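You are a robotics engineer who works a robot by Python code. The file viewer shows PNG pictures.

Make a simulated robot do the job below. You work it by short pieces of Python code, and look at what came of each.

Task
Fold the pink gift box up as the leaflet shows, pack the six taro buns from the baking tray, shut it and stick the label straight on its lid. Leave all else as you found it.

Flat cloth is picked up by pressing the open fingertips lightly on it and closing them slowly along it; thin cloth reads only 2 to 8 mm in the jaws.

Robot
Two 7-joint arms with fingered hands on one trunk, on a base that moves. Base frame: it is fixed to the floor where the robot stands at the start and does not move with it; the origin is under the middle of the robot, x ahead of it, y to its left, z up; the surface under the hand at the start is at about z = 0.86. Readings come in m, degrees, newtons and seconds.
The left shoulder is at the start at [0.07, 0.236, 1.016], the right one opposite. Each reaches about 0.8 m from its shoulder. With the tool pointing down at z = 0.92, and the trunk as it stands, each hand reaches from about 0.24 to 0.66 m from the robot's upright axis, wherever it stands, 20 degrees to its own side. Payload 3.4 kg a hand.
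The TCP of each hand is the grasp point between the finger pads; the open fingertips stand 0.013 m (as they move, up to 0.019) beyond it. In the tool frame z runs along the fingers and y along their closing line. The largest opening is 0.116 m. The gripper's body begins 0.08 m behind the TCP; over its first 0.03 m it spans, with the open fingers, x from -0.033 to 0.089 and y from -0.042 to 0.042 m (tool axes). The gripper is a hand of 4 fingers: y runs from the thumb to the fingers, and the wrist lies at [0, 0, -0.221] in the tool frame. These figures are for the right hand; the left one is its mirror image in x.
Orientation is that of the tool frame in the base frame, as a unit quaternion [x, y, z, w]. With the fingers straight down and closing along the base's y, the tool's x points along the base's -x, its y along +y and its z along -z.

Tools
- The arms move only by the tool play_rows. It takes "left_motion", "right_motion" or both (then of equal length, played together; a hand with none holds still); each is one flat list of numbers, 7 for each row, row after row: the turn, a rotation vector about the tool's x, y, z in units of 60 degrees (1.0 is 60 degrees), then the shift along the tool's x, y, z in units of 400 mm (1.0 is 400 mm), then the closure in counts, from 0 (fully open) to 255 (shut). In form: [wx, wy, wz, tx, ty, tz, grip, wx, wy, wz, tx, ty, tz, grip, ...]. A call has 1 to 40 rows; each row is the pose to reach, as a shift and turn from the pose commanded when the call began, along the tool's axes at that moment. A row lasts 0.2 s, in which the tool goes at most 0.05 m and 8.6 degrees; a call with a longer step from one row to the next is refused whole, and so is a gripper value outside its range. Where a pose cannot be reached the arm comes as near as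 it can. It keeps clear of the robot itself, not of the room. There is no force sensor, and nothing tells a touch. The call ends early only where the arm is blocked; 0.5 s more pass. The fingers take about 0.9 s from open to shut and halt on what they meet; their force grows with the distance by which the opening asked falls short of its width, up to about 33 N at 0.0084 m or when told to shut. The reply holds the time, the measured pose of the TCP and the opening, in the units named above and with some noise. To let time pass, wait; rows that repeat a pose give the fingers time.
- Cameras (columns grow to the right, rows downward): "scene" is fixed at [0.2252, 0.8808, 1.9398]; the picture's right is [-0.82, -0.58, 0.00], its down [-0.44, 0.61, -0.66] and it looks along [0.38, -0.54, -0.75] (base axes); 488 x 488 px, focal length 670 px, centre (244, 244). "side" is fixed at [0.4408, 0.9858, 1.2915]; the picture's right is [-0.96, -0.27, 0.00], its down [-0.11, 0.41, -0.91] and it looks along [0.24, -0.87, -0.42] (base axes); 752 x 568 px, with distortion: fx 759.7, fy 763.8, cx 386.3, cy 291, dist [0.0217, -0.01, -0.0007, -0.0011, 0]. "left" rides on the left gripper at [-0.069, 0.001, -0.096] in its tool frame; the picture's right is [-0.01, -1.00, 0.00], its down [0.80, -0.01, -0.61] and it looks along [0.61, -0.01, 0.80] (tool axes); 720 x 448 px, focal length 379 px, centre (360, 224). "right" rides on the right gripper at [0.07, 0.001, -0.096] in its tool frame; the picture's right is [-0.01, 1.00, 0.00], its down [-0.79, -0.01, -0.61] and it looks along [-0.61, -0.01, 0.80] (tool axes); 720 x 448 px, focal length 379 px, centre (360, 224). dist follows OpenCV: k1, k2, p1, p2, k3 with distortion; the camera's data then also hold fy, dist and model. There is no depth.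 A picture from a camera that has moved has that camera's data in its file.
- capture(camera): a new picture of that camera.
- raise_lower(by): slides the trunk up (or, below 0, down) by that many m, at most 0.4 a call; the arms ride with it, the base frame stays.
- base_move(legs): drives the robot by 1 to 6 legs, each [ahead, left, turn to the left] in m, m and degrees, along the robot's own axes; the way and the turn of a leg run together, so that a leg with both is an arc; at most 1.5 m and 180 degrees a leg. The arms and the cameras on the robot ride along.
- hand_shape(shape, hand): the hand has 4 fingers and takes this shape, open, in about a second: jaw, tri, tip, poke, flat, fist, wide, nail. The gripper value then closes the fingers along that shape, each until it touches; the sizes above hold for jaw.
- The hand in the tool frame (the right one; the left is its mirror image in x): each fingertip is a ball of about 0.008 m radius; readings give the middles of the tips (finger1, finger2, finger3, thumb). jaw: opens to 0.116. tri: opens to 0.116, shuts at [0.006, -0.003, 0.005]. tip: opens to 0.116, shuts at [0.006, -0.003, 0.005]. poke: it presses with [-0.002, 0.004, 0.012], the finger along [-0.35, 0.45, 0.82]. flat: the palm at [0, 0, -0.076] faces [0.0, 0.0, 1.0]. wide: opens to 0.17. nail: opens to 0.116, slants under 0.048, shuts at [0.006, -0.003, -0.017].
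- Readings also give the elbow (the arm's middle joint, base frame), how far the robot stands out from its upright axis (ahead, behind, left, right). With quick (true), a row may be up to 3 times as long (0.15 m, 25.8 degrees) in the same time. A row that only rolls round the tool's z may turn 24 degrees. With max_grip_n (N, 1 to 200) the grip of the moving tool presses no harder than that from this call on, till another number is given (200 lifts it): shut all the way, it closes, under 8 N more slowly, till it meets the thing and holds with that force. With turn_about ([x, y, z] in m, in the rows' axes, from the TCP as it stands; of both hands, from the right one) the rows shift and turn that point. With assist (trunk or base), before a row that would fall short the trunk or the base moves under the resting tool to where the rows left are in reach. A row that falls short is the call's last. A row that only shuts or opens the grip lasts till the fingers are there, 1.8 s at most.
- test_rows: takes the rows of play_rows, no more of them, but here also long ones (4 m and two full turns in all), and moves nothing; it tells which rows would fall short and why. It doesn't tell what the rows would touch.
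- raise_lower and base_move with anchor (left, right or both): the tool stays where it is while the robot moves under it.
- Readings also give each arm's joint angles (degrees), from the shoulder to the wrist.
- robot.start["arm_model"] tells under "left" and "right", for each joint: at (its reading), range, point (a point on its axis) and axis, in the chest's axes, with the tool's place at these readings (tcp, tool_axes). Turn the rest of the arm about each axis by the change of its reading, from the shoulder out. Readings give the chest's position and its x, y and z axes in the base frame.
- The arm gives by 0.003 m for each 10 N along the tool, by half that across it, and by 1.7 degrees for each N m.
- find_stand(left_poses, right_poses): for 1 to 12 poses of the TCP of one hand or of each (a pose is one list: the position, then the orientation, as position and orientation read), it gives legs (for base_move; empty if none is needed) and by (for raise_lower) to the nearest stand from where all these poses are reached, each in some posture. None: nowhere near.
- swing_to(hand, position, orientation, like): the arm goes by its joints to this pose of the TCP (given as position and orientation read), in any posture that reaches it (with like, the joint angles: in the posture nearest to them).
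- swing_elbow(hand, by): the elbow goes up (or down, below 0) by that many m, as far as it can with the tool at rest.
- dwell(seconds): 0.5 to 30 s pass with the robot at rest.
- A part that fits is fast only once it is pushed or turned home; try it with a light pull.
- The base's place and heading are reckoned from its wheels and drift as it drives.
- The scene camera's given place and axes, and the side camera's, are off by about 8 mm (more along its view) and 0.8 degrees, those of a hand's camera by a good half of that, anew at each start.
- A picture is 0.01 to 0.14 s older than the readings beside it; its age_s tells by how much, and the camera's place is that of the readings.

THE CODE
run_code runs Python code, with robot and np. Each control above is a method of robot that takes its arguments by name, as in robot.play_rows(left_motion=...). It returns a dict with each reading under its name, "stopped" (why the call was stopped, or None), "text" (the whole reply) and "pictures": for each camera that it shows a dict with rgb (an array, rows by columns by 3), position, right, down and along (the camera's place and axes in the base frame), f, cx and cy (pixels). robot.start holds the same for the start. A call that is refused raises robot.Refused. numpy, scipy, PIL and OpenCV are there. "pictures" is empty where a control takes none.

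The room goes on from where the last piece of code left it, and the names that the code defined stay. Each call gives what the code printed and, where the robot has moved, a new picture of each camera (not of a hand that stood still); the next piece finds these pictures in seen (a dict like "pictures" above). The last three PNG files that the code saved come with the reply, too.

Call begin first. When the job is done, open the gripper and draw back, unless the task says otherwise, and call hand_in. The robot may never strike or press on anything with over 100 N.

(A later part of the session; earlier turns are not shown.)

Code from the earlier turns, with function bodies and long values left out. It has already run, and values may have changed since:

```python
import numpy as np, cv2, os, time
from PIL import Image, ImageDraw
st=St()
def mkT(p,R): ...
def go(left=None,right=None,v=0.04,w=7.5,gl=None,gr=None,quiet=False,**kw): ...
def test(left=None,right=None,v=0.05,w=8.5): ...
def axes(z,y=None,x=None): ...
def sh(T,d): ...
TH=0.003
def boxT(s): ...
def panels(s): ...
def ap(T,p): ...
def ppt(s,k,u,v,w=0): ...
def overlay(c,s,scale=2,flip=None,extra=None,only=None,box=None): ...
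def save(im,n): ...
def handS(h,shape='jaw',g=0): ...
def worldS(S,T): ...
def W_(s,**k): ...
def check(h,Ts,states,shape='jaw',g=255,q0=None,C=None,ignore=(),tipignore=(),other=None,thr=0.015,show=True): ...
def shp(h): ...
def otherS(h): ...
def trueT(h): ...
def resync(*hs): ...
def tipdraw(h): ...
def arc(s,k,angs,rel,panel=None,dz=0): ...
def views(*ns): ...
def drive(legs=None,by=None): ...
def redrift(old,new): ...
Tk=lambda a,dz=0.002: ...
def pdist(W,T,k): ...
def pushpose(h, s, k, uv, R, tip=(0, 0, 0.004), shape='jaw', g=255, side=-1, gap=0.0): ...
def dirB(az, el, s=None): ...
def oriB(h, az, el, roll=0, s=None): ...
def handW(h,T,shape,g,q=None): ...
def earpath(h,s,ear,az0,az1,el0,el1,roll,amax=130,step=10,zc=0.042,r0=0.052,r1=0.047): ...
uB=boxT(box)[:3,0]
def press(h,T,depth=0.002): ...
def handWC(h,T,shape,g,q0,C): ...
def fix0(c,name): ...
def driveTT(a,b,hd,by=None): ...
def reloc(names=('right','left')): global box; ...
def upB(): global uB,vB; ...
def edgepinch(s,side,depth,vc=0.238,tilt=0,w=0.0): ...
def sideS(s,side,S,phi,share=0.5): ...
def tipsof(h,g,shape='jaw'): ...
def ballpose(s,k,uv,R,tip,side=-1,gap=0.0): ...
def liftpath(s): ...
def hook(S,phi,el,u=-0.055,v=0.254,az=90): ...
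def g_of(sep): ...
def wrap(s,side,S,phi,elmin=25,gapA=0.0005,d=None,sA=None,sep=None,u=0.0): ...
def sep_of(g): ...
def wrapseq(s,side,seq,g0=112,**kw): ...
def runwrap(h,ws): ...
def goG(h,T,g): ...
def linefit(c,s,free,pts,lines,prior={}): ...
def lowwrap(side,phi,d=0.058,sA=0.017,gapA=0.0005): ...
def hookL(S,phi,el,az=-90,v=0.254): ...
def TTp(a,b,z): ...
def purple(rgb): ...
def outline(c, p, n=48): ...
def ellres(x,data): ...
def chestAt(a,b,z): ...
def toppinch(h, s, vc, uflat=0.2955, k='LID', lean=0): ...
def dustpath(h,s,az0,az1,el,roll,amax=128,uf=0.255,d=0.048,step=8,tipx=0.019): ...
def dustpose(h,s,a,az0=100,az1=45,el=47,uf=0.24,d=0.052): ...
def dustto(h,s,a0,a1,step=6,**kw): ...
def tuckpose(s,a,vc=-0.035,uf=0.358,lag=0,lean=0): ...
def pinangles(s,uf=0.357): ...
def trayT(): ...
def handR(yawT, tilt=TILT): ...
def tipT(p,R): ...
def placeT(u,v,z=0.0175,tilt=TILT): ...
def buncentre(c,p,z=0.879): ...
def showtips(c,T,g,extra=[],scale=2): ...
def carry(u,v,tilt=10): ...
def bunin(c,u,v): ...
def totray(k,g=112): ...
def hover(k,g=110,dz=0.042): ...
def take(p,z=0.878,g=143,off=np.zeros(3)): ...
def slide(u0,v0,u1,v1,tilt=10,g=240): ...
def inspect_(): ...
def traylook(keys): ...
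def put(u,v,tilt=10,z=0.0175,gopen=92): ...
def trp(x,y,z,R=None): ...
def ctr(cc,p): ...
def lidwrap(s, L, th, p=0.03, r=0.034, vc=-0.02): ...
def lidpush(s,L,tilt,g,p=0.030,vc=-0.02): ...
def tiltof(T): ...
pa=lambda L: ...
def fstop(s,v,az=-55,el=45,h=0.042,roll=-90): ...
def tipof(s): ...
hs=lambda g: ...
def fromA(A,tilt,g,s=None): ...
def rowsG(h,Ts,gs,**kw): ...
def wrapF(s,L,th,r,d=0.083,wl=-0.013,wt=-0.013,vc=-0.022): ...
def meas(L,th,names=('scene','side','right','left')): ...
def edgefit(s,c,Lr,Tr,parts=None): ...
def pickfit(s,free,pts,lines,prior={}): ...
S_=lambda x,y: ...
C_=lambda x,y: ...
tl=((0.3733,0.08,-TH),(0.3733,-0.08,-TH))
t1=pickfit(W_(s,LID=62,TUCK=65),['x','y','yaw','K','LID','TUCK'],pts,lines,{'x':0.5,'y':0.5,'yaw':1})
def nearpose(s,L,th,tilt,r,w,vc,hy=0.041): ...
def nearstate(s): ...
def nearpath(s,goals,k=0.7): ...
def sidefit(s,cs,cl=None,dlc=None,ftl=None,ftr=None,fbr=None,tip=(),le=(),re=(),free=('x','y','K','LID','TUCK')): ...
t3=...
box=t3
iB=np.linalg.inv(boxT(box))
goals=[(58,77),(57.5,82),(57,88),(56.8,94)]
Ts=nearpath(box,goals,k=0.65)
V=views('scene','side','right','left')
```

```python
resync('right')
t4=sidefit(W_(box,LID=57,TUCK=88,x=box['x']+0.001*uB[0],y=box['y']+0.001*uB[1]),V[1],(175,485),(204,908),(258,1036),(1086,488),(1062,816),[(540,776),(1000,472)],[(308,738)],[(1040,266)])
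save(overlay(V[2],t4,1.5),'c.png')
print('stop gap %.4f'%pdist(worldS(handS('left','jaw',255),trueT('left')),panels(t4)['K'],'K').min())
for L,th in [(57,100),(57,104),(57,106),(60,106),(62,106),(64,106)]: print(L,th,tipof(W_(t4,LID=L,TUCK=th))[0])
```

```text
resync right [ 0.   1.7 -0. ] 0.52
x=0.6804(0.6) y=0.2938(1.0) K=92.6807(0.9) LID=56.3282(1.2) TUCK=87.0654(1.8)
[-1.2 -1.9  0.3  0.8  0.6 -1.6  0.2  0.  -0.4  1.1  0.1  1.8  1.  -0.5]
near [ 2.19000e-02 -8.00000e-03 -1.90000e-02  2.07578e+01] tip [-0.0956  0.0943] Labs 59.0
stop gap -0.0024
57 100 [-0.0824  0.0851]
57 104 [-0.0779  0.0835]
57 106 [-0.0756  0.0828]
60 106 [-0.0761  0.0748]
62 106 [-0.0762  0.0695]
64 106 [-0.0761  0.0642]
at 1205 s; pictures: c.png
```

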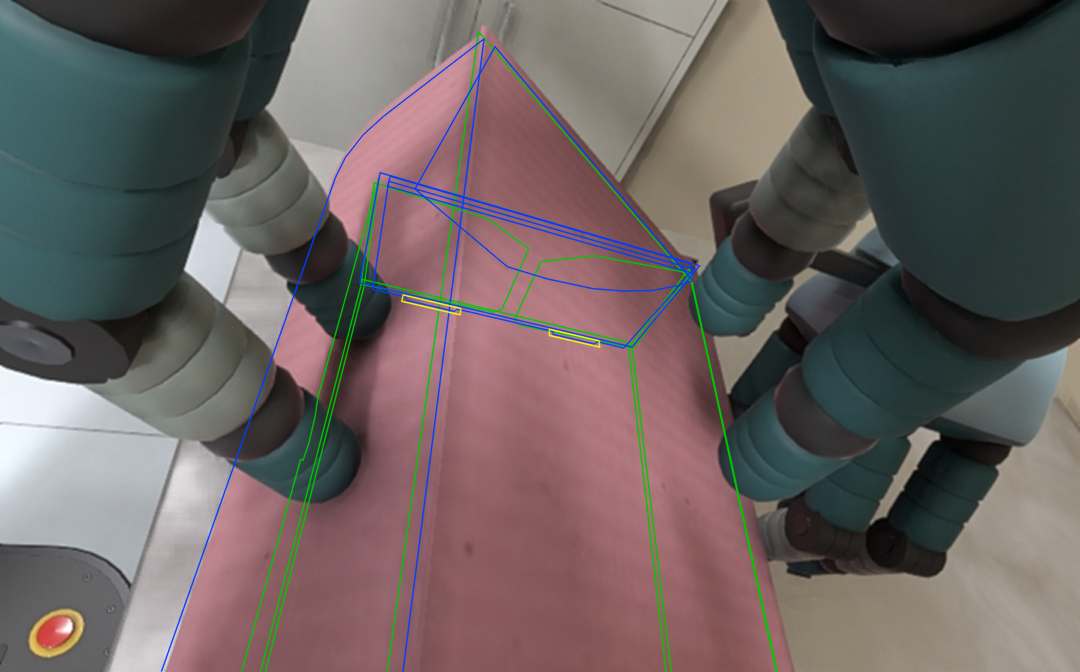

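```python
box=t4; upB(); iB=np.linalg.inv(boxT(box))
goals=[(56.5,92),(56.8,97),(57,102),(57.3,107)]
Ts=nearpath(box,goals,k=0.5)
print([round(tiltof(T),1) for T in Ts],test(right=Ts)[:30])
r=go(right=Ts,v=0.002,w=2)
V=views('scene','side','right','left')
Image.fromarray(V[1]['rgb'][200:380,290:500]).resize((1260,1080),Image.BICUBIC).save('a.png')
Image.fromarray(V[0]['rgb'][230:350,220:330]).resize((880,960),Image.BICUBIC).save('b.png')
print(st.last['right_fingertips'],st.last['left_position'],st.last['left_fingertips'])
```

```text
[np.float64(23.3), np.float64(26.0), np.float64(28.6), np.float64(31.2)] every row is in reach
right fi
right p [0.6356 0.2875 1.0181] err mm [-4.1 -1.6  1.8] deg 0.4 gap 0.0659 q [87.9, 8.4, -100.6, 110.8, 54.3, -90.9, -70.8]
[[0.019, 0.0406, 0.0058], [-0.0184, 0.0411, 0.0051], [-0.0193, -0.0412, 0.0041], [0.0195, -0.041, 0.0056]] [0.7768, 0.2507, 0.9089] [[-0.0194, 0.0074, 0.0058], [0.0191, 0.0042, 0.005], [0.0191, -0.0057, 0.0047], [-0.0187, -0.0027, 0.0041]]
at 1208 s; pictures: scene, right, side, a.png, b.png
```

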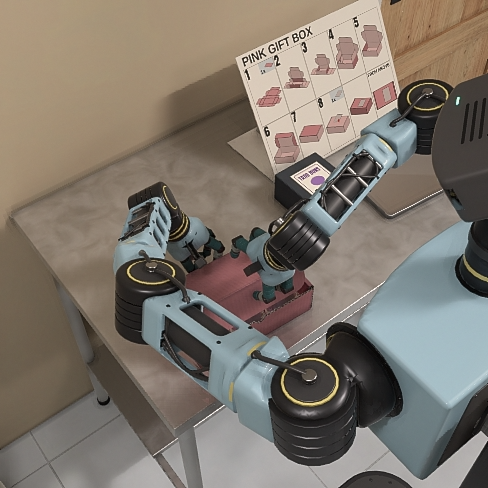

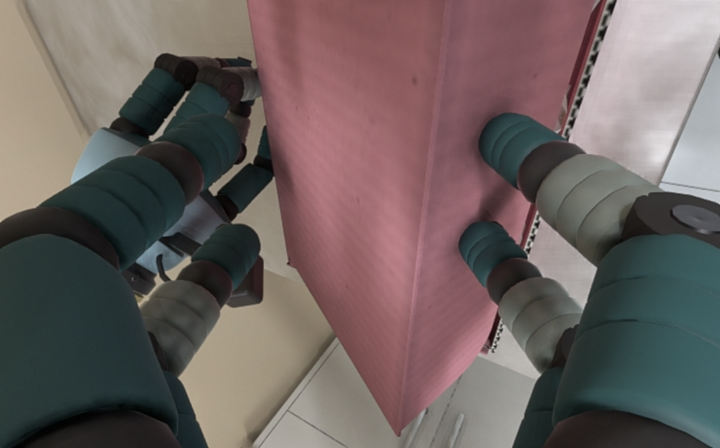

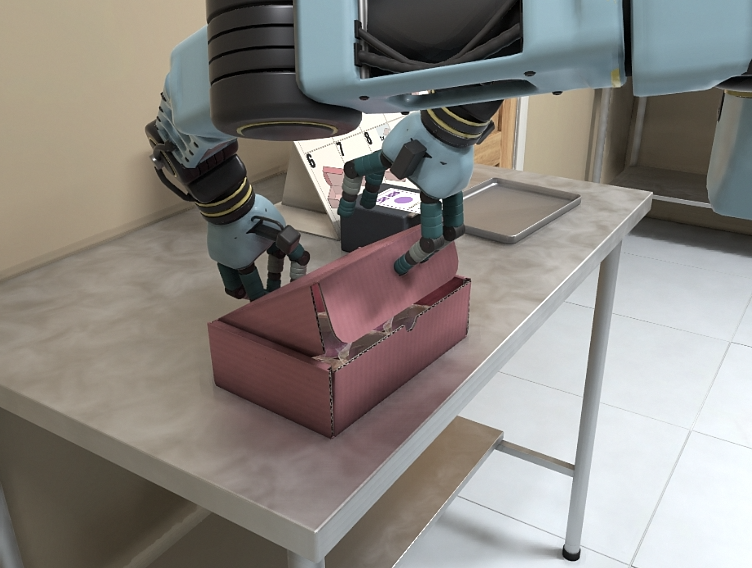

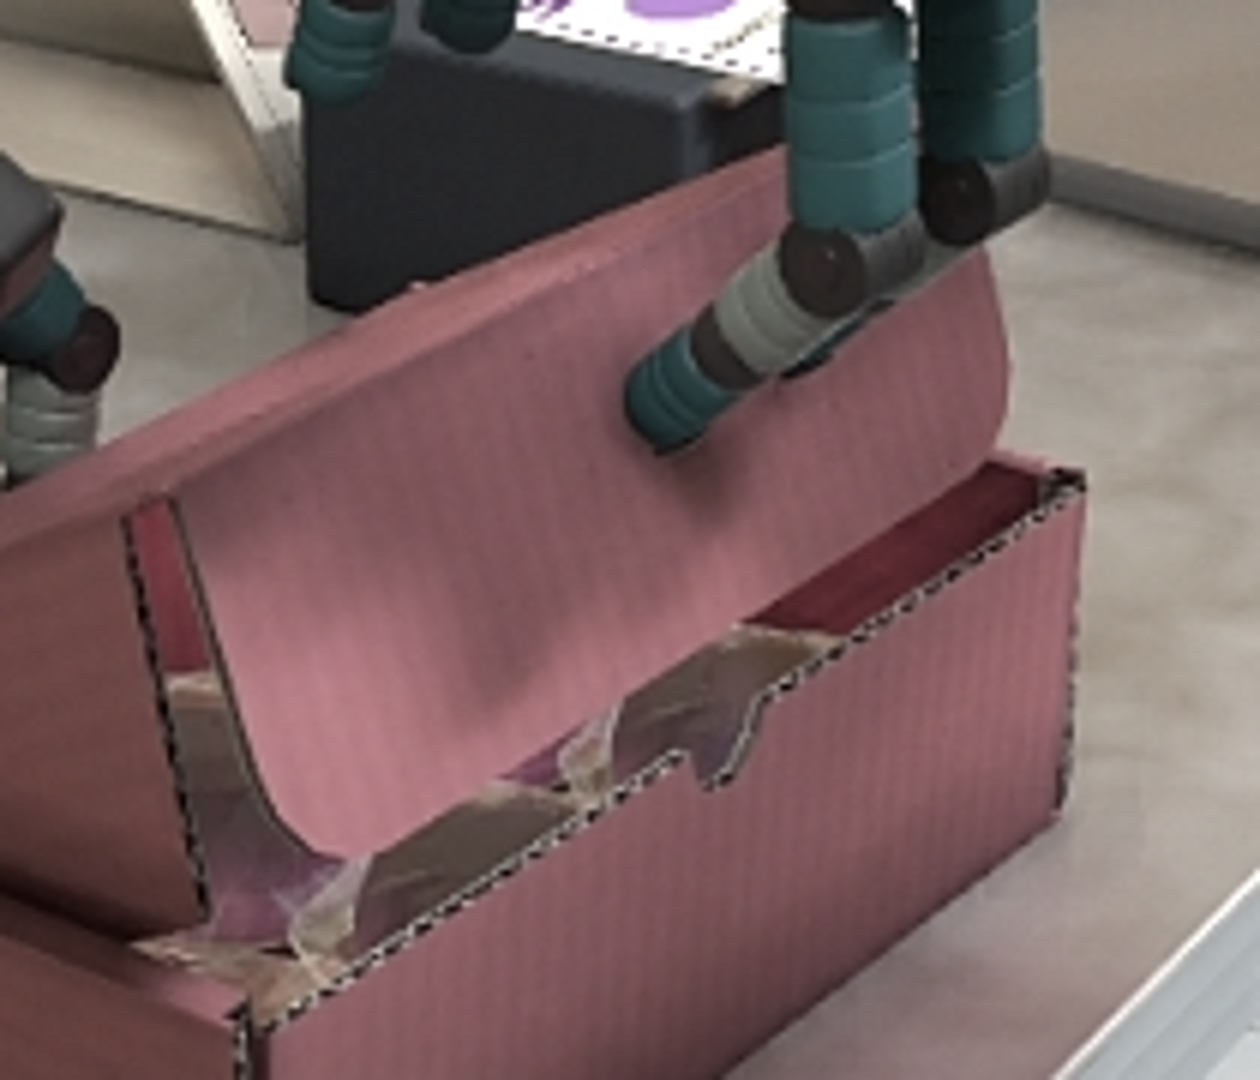

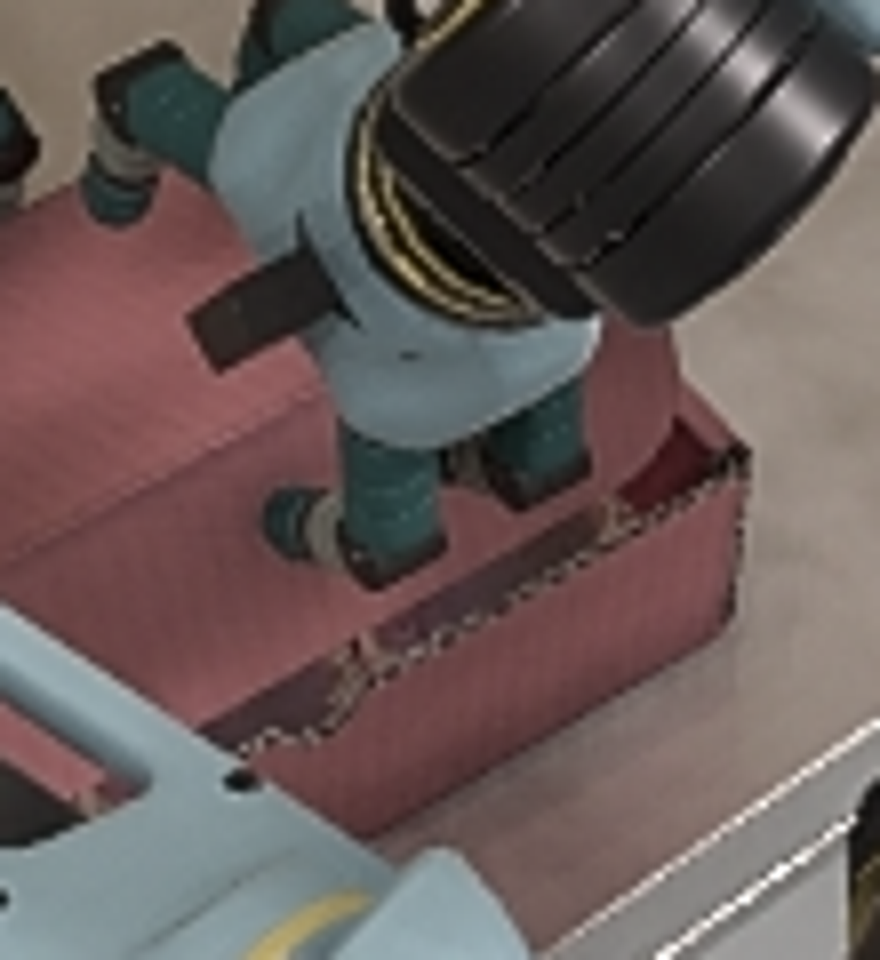

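```python
resync('right')
t5=sidefit(W_(box,LID=57,TUCK=101),V[1],(174,497),(207,918),(256,1036),(1085,488),(1061,816),[(480,788),(900,521)],[(243,735)],[(1000,315)])
save(overlay(V[2],t5,2,flip=False,box=(400,0,720,448)),'c.png')
Image.fromarray(V[2]['rgb'][0:180,520:660]).resize((840,1080),Image.BICUBIC).save('b.png')
print(np.round(ap(np.linalg.inv(boxT(t5)),V[2]['position']),4))
```

```text
resync right [-1.1 -0.8  1.7] 0.29
x=0.6806(0.6) y=0.2941(1.0) K=93.0114(0.9) LID=56.6901(1.2) TUCK=104.4332(1.4)
[ 0.  -1.2 -0.   1.   0.6 -1.5  0.1  0.1 -0.5  1.2 -0.   0.5  0.9 -0.4]
near [ 2.00000e-02 -8.00000e-03 -2.06000e-02  3.13722e+01] tip [-0.0778  0.0832] Labs 59.7
[-0.0838 -0.0827  0.2332]
at 1208 s; pictures: c.png, b.png
```

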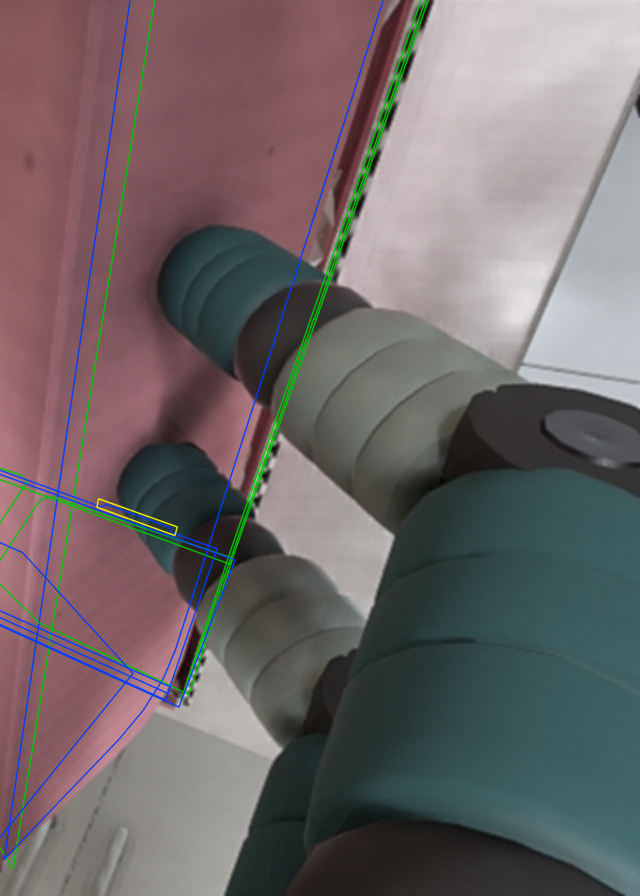

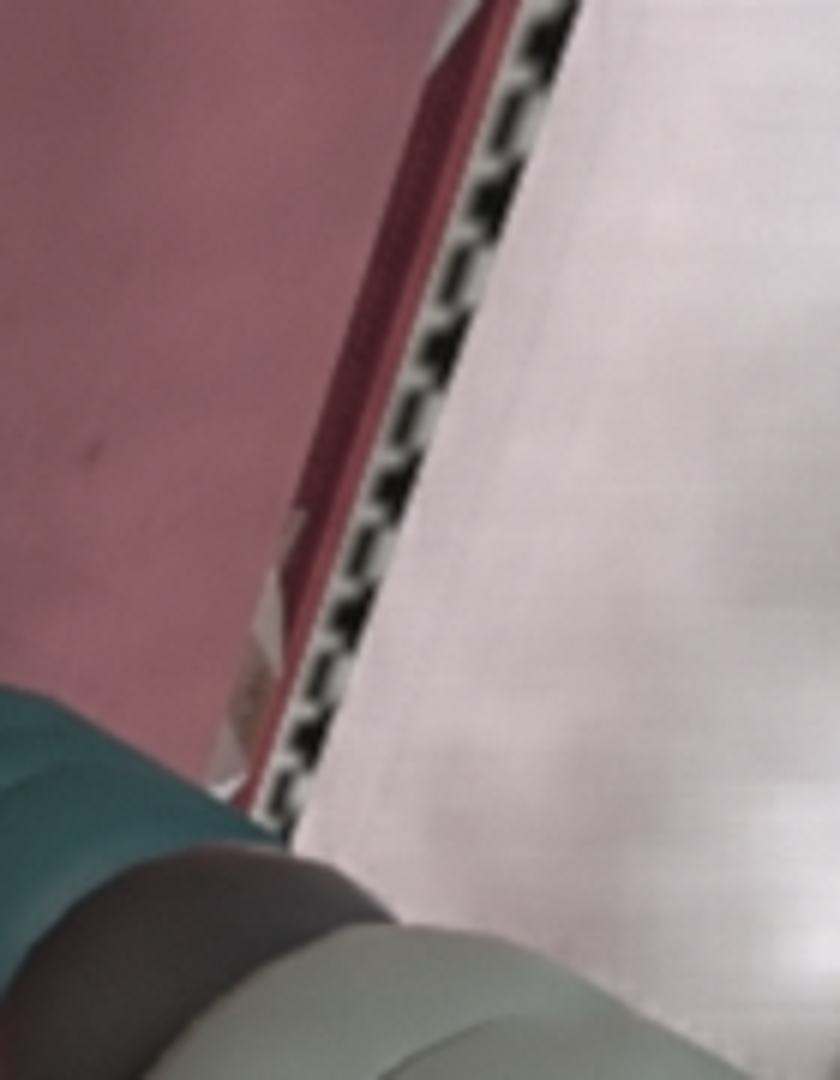

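```python
box=t5; upB(); iB=np.linalg.inv(boxT(box))
goals=[(58.5,105),(60.7,105.2)]
Ts=nearpath(box,goals,k=0.3)
r=go(right=Ts,v=0.002,w=2)
V=views('scene','side','right','left')
Image.fromarray(V[1]['rgb'][200:380,290:500]).resize((1260,1080),Image.BICUBIC).save('a.png')
Image.fromarray(V[2]['rgb'][0:400,460:660]).resize((600,1200),Image.BICUBIC).save('b.png')
```

```text
right p [0.633  0.2896 1.0064] err mm [-1.7 -0.1 -2.4] deg 0.3 gap 0.0659 q [87.0, 7.8, -102.3, 111.5, 51.8, -90.9, -68.7]
at 1210 s; pictures: scene, right, side, a.png, b.png
```

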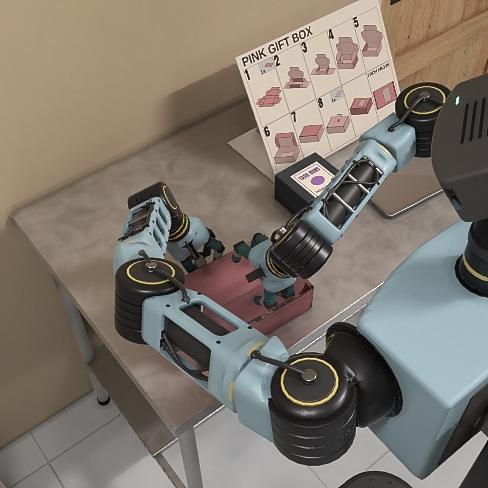

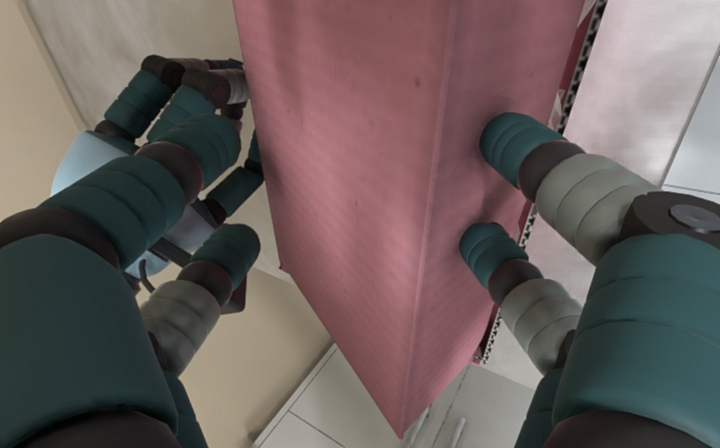

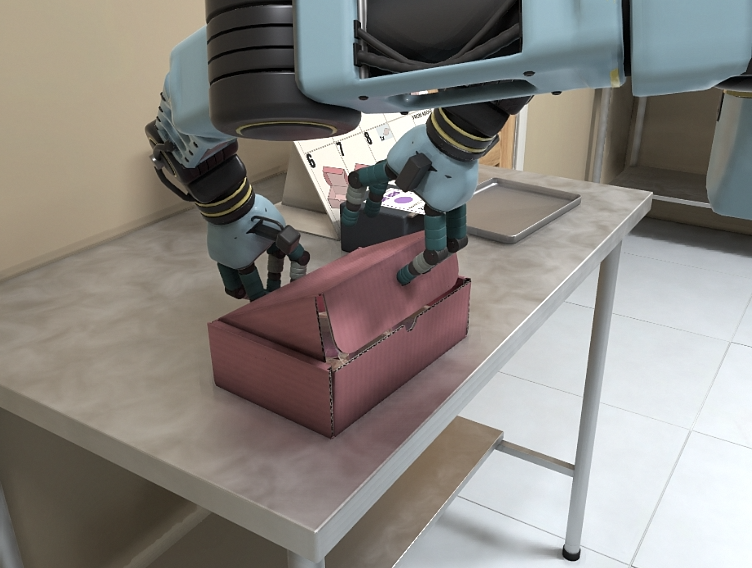

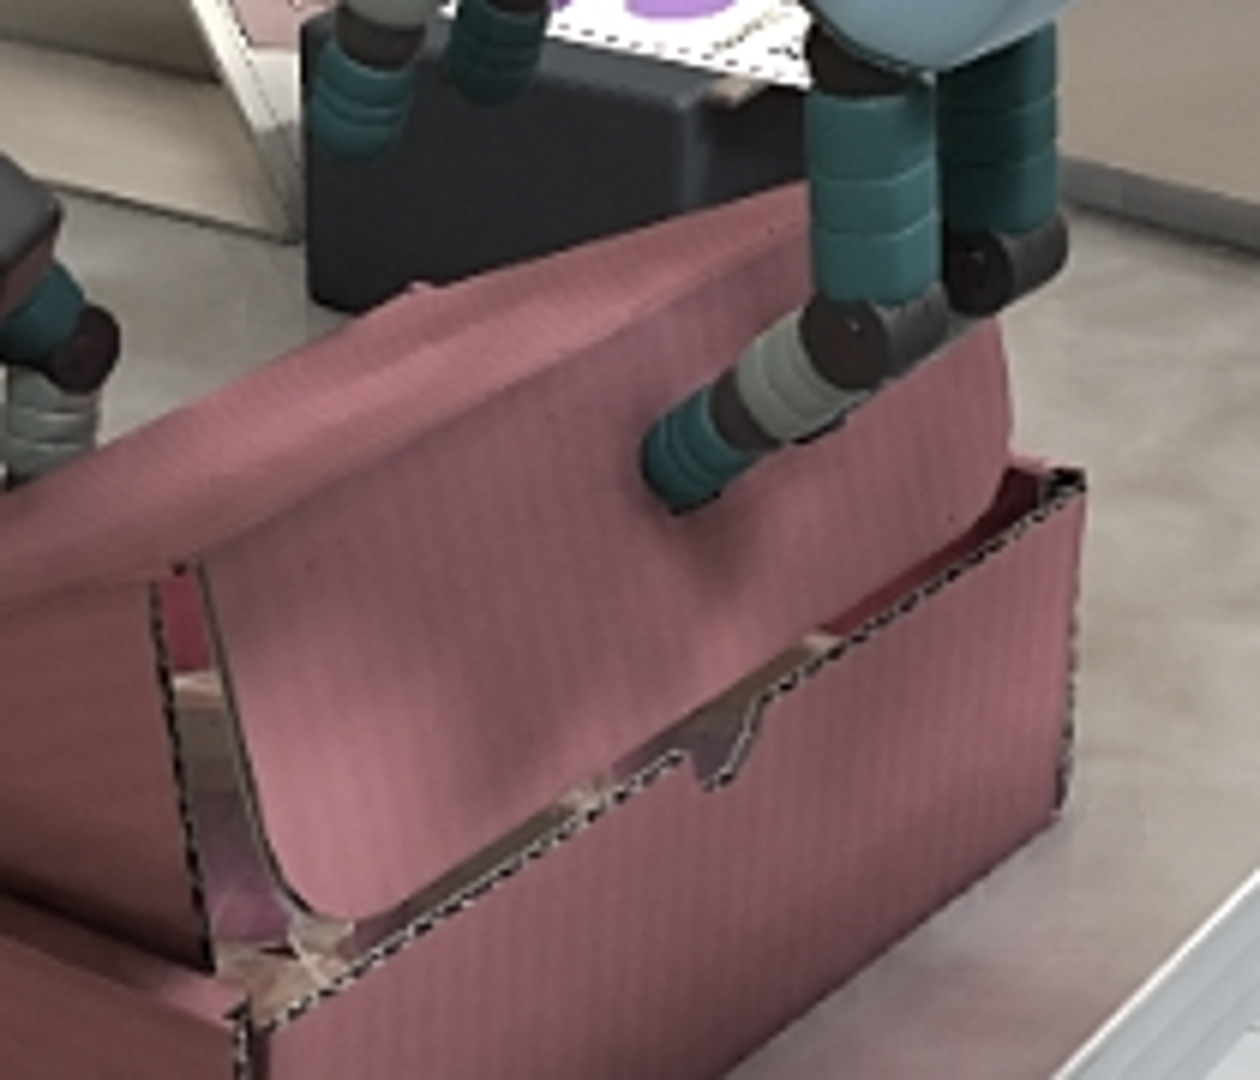

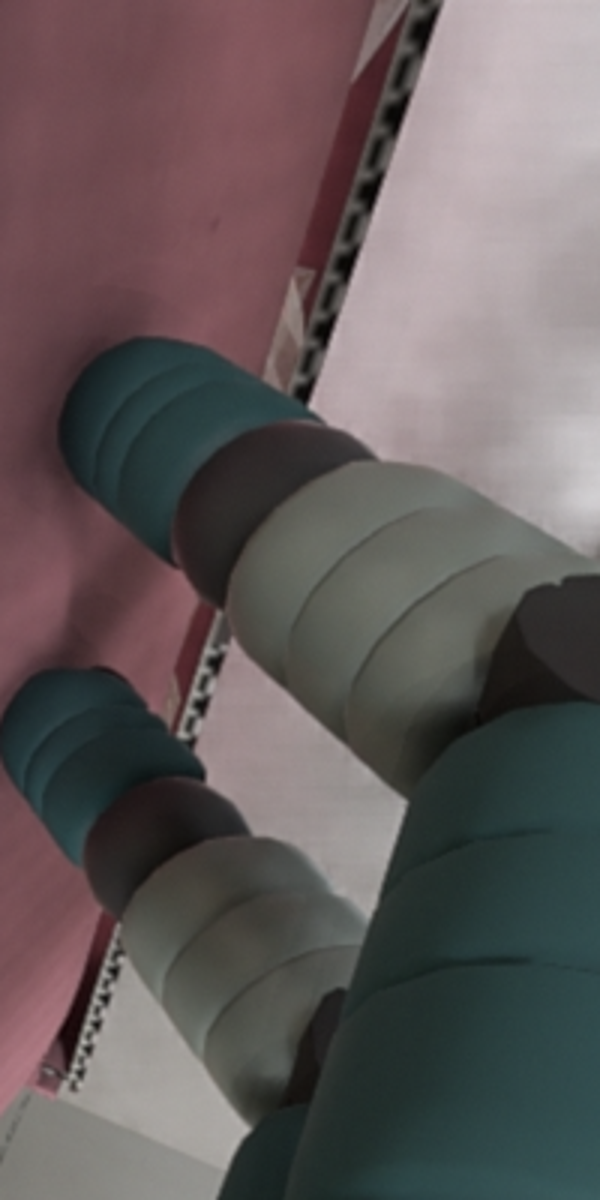

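```python
resync('right')
t6=sidefit(W_(box,LID=61,TUCK=105),V[1],(202,560),None,(256,1036),(1085,488),(1061,816),[(480,845),(900,573)],[(256,800)],[(1008,400)])
box=t6; upB(); iB=np.linalg.inv(boxT(box))
L0,th0=box['LID'],box['TUCK']
goals=[(L0+2,th0),(L0+4,th0-0.5),(L0+7,th0-1.5),(L0+9,th0-2.5)]
for g_ in goals: print(np.round(g_,1),tipof(W_(box,LID=g_[0],TUCK=g_[1]))[0])
Ts=nearpath(box,goals,k=0.2)
r=go(right=Ts,v=0.002,w=2)
V=views('scene','side','right','left')
Image.fromarray(V[1]['rgb'][200:380,290:500]).resize((1260,1080),Image.BICUBIC).save('a.png')
Image.fromarray(V[2]['rgb'][0:400,460:660]).resize((600,1200),Image.BICUBIC).save('b.png')
```

```text
resync right [-1.3  1.3 -0.8] 0.38
x=0.6806(0.6) y=0.2943(1.0) K=93.3207(1.1) LID=60.2965(1.4) TUCK=105.7924(1.5)
[ 0.3 -0.4  0.5 -1.3  0.1  0.2 -0.5  1.3  0.1  0.4  1.1 -0.5]
near [ 2.05000e-02 -9.40000e-03 -2.02000e-02  3.24819e+01] tip [-0.0772  0.0724] Labs 63.6
[ 62.3 105.8] [-0.0772  0.067 ]
[ 64.3 105.3] [-0.0776  0.0618]
[ 67.3 104.3] [-0.0781  0.054 ]
[ 69.3 103.3] [-0.0786  0.0487]
right p [0.6275 0.2919 0.9847] err mm [ 1.1 -1.7 -1.1] deg 0.7 gap 0.0659 q [85.0, 6.7, -105.8, 111.8, 47.1, -90.4, -65.3]
at 1214 s; pictures: scene, right, side, a.png, b.png
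```

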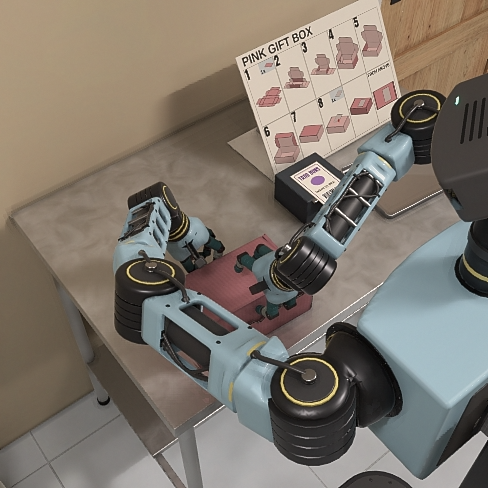

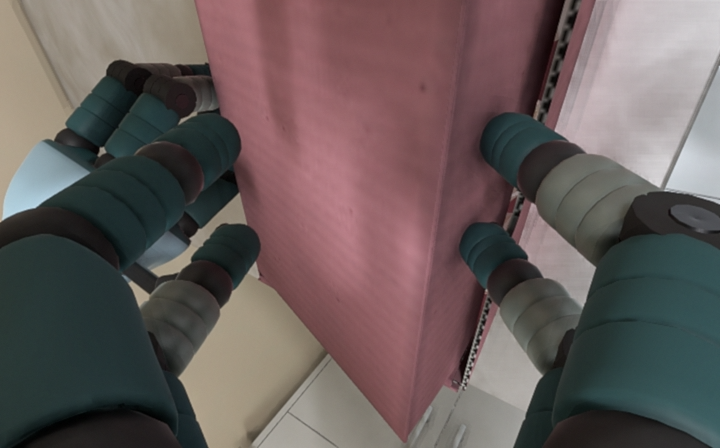

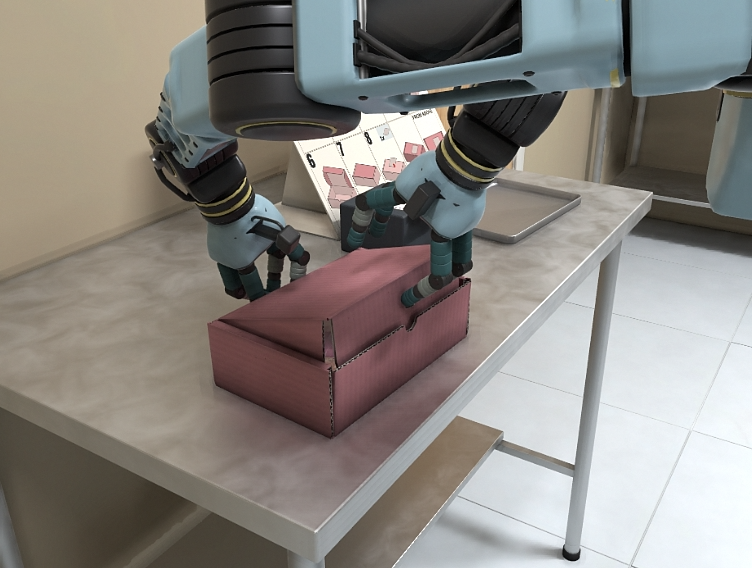

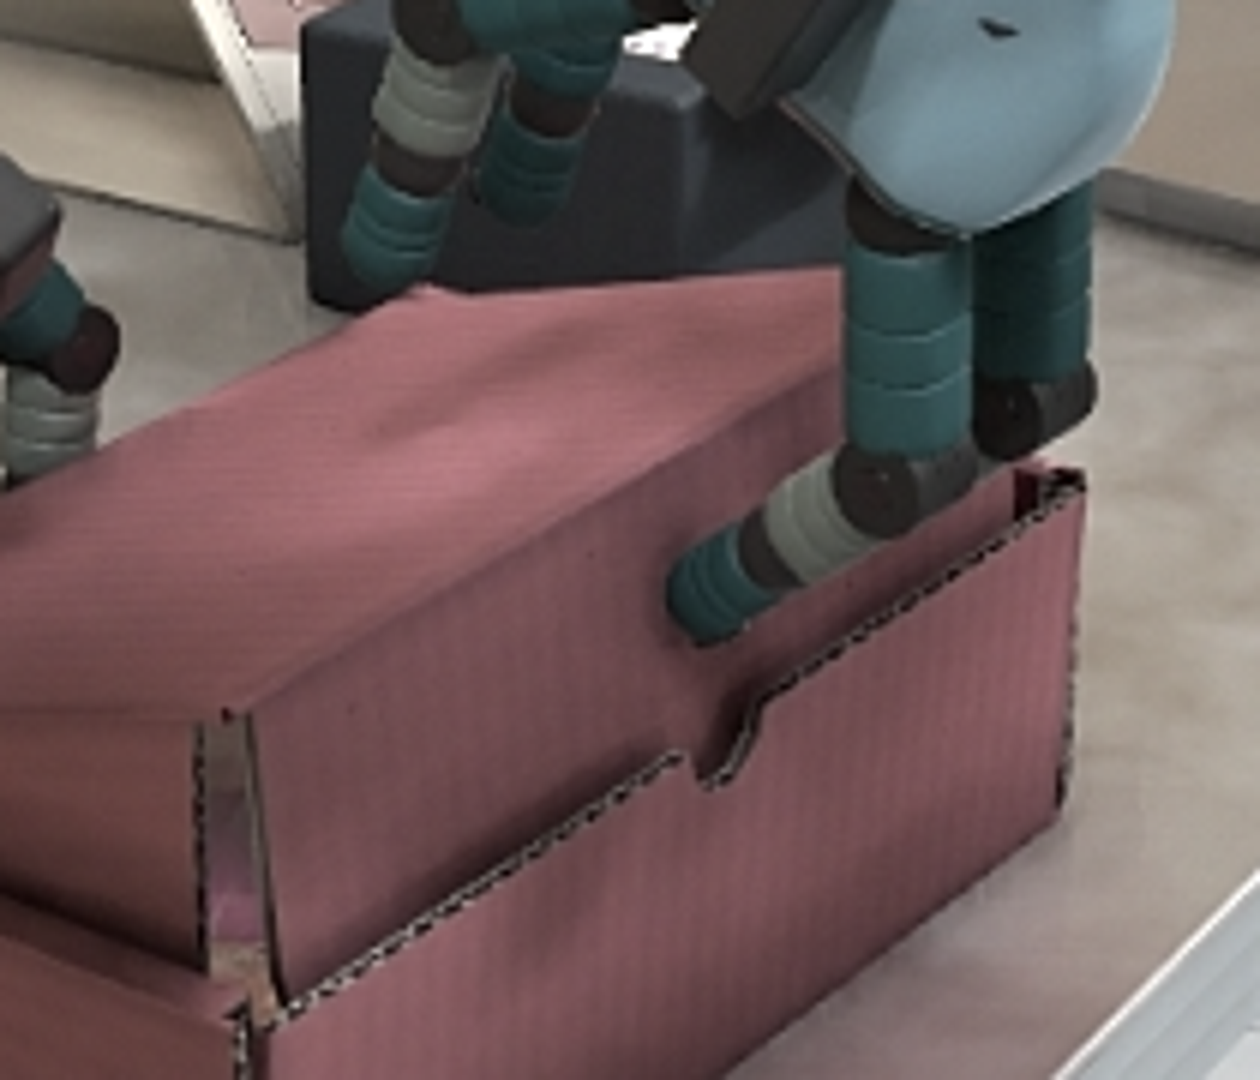

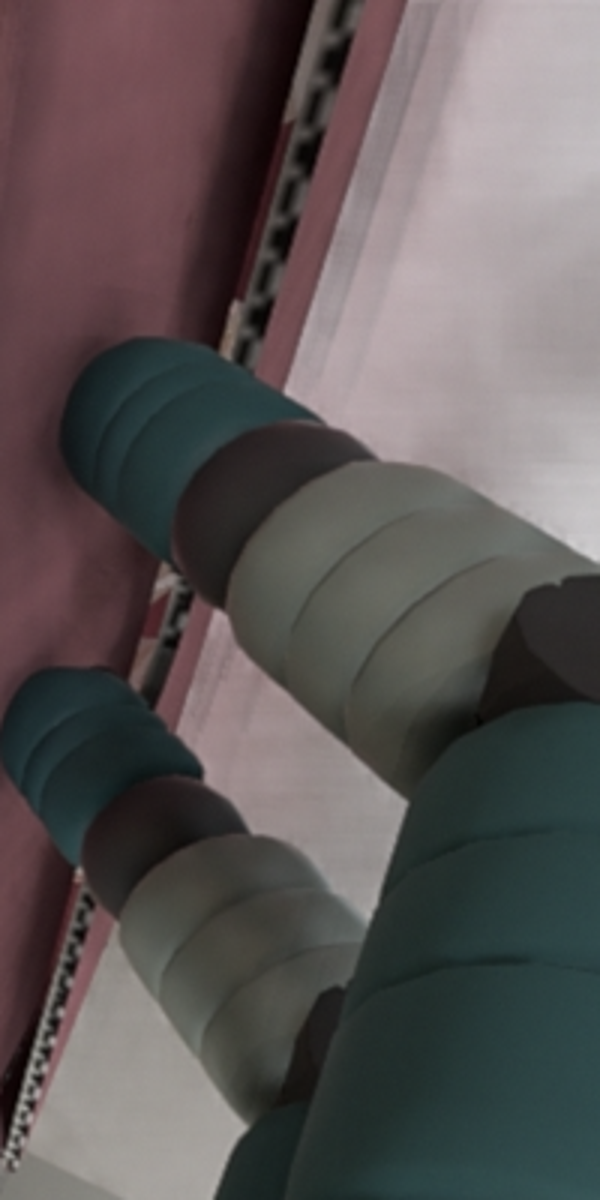

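```python
resync('right')
t7=sidefit(W_(box,LID=69,TUCK=104),V[1],(252,712),None,(256,1036),(1085,488),(1061,816),[],[(280,960)],[(1014,490)],free=('LID','TUCK'))
box=t7; upB(); iB=np.linalg.inv(boxT(box))
r0,w0,vc,tl0=nearstate(box); L0,th0=box['LID'],box['TUCK']
def farw(T,s): return ap(np.linalg.inv(panels(s)['LID'])@T,[0,-0.041,0.005])
Ts=[];Ss=[]
for f in np.linspace(0.1,1.3,13):
    L=L0+2.5*min(f,1); th=th0-2.5*min(f,1); tilt=tl0-22*f
    rr=r0+0.008*np.radians((tilt-tl0)-(L+th-L0-th0))
    T=nearpose(box,L,th,tilt,rr,w0-0.0007*f,vc); S=W_(box,LID=L,TUCK=th); Ts.append(T); Ss.append(S)
    print('%.1f tilt %.1f r %.4f'%(f,tilt,rr),np.round(farw(T,S),4),np.round(ap(iB,ap(T,[0,0.041,0.005])),4),tipof(S)[0])
Q,E,b=check('right',Ts,Ss,'jaw',111,other=otherS('right'),thr=0.03,tipignore=('TUCK','LID'))
```

```text
resync right [ 2.2 -1.3 -1.1] 0.41
LID=69.3092(0.3) TUCK=104.2912(1.2)
[ 0.6 -0.2  0.5 -1.3  0.1  0.2 -0.5  1.3  0.7 -0.7]
near [ 2.08000e-02 -7.00000e-03 -2.07000e-02  3.41847e+01] tip [-0.0774  0.0486] Labs 72.6
0.1 tilt 32.0 r 0.0205 [ 0.2522 -0.0207 -0.0422] [-0.0792 -0.0207  0.0954] [-0.0776  0.0479]
0.2 tilt 29.8 r 0.0202 [ 0.2499 -0.0207 -0.0402] [-0.0794 -0.0207  0.0951] [-0.0778  0.0473]
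0.3 tilt 27.6 r 0.0199 [ 0.2476 -0.0207 -0.038 ] [-0.0797 -0.0207  0.0947] [-0.078   0.0466]
0.4 tilt 25.4 r 0.0196 [ 0.2454 -0.0207 -0.0357] [-0.0799 -0.0207  0.0944] [-0.0782  0.046 ]
0.5 tilt 23.2 r 0.0193 [ 0.2434 -0.0207 -0.0333] [-0.0802 -0.0207  0.094 ] [-0.0784  0.0454]
0.6 tilt 21.0 r 0.0190 [ 0.2415 -0.0207 -0.0309] [-0.0804 -0.0207  0.0937] [-0.0786  0.0447]
0.7 tilt 18.8 r 0.0187 [ 0.2396 -0.0207 -0.0283] [-0.0806 -0.0207  0.0934] [-0.0788  0.0441]
0.8 tilt 16.6 r 0.0184 [ 0.2379 -0.0207 -0.0257] [-0.0809 -0.0207  0.093 ] [-0.079   0.0434]
0.9 tilt 14.4 r 0.0180 [ 0.2364 -0.0207 -0.023 ] [-0.0811 -0.0207  0.0927] [-0.0791  0.0428]
1.0 tilt 12.2 r 0.0177 [ 0.2349 -0.0207 -0.0202] [-0.0813 -0.0207  0.0923] [-0.0793  0.0421]
1.1 tilt 10.0 r 0.0174 [ 0.2337 -0.0207 -0.0176] [-0.0814 -0.0207  0.0927] [-0.0793  0.0421]
1.2 tilt 7.8 r 0.0171 [ 0.2325 -0.0207 -0.015 ] [-0.0814 -0.0207  0.093 ] [-0.0793  0.0421]
1.3 tilt 5.6 r 0.0168 [ 0.2315 -0.0207 -0.0124] [-0.0815 -0.0207  0.0933] [-0.0793  0.0421]
 IKerr 0.0000 margin 27 q0 [  86.    7. -105.  109.   50.  -88.  -68.] q1 [ 82.   9. -98.  92.  76. -82. -91.] elbowmin 92
  near: TUCK_tip -4.1@0 f1.13, LID_tip 1.3@12 f4.13, TUCK 1.5@12 f1.11, LID 3.1@12 f1.11, F 13.4@9 f1.13, other 23.6@12
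at 1214 s; pictures: none, as the robot has not moved
```

```python
print(test(right=Ts)[:30])
r=go(right=Ts,v=0.003,w=2.5)
V=views('scene','side','right','left')
Image.fromarray(V[1]['rgb'][200:380,290:500]).resize((1260,1080),Image.BICUBIC).save('a.png')
print(st.last['right_fingertips'])
```

```text
every row is in reach
right fi
right p [0.6329 0.2886 0.9642] err mm [-1.9 -1.2  0.2] deg 0.2 gap 0.0661 q [79.8, 10.0, -95.3, 94.2, 73.3, -83.7, -89.9]
[[0.019, 0.0406, 0.0058], [-0.019, 0.041, 0.0055], [-0.0196, -0.0413, 0.0054], [0.0195, -0.041, 0.0056]]
at 1217 s; pictures: scene, right, side, a.png
```

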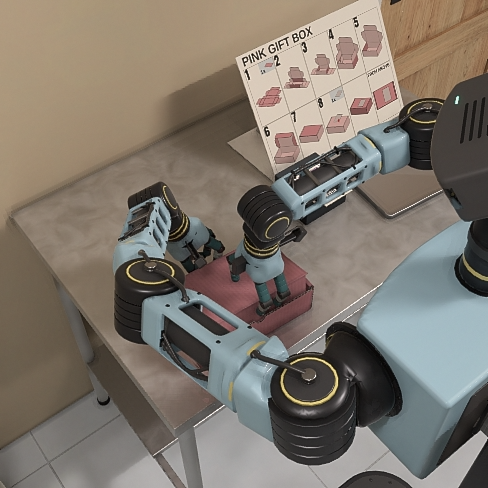

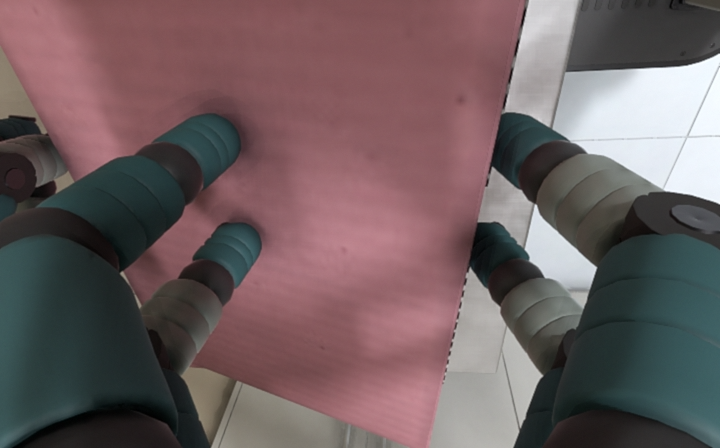

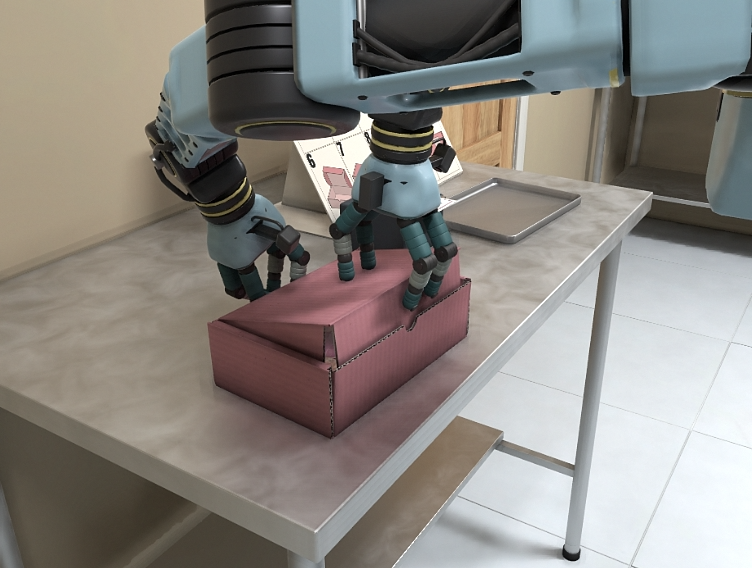

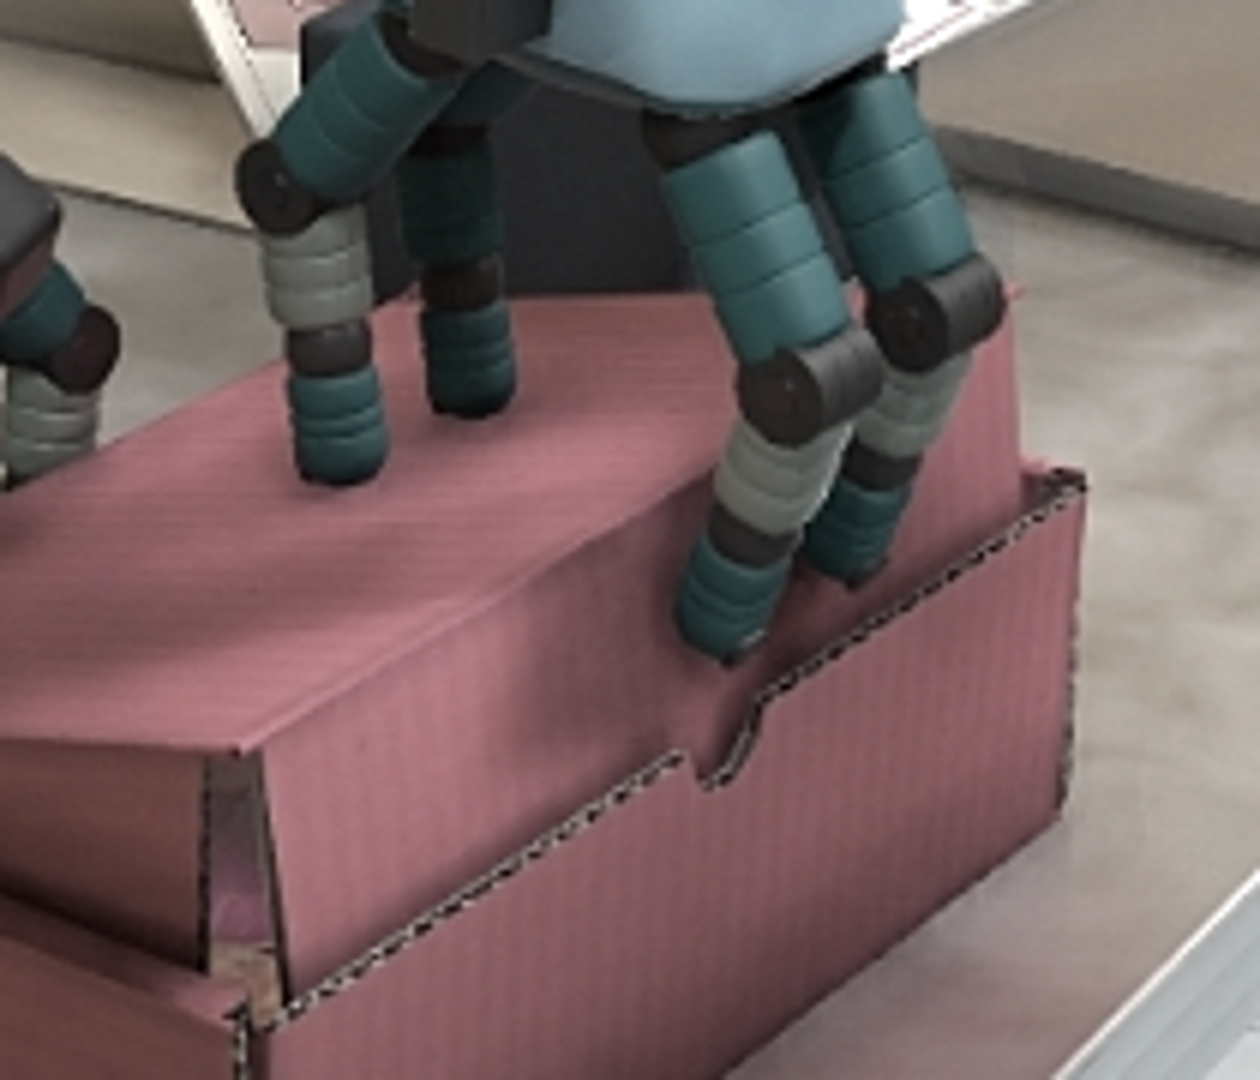

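```python
resync('right')
t8=sidefit(W_(box,LID=71.5,TUCK=102),V[1],(263,748),None,(256,1036),(1085,488),(1061,816),[],[(286,970)],[(1020,400)],free=('LID','TUCK'))
box=t8; Tn=st.cmd['right']; print(np.round(farw(Tn,box),4))
T1=sh(Tn,[0,0,-0.002])
r=rowsG('right',[T1]*3,[111,82,82])
A0=ap(T1,[0,-hs(82),0.005]); tl0=tiltof(T1)
Ts=[fromA(A0,t,82) for t in np.linspace(tl0-2,-13,7)]
Q,E,b=check('right',Ts,W_(box,TUCK=100),'jaw',82,other=otherS('right'),thr=0.03,tipignore=('TUCK','LID'))
r=go(right=Ts,v=0.004,w=3)
V=views('scene','side','right','left')
Image.fromarray(V[1]['rgb'][200:380,290:500]).resize((1260,1080),Image.BICUBIC).save('a.png')
```

```text
resync right [ 0.4 -0.5  1.1] 0.48
LID=71.4620(0.3) TUCK=101.8252(1.7)
[ 0.3 -0.1  0.5 -1.3  0.1  0.2 -0.5  1.3  0.4 -0.7]
near [ 0.0169 -0.0075 -0.0207  5.9071] tip [-0.0794  0.043 ] Labs 74.8
[ 0.2314 -0.0212 -0.0133]
right p [0.6351 0.2884 0.9619] err mm [-0.1 -1.  -1.3] deg 0.1 gap 0.0788 q [79.5, 10.0, -95.4, 93.8, 73.0, -83.4, -90.1]
[[0.0182, 0.0466, 0.0049], [-0.0186, 0.0471, 0.0044], [-0.0189, -0.0479, 0.005], [0.0193, -0.0479, 0.0054]]
 IKerr 0.0000 margin 27 q0 [ 80.   9. -96.  91.  76. -83. -92.] q1 [  81.    6.  -93.   75.   95.  -88. -107.] elbowmin 75
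  near: LID_tip 2.6@6 f3.13, TUCK_tip 2.6@0 f2.13, TUCK 6.1@0 f1.11, LID 7.5@1 f2.11, F 16.3@0 f1.13, other 18.8@6 
right p [0.6372 0.2877 0.9768] err mm [-0.3 -0.5 -1.7] deg 0.2 gap 0.0788 q [78.3, 6.4, -89.4, 76.3, 91.0, -90.1, -106.4]
at 1221 s; pictures: scene, right, side, a.png
```

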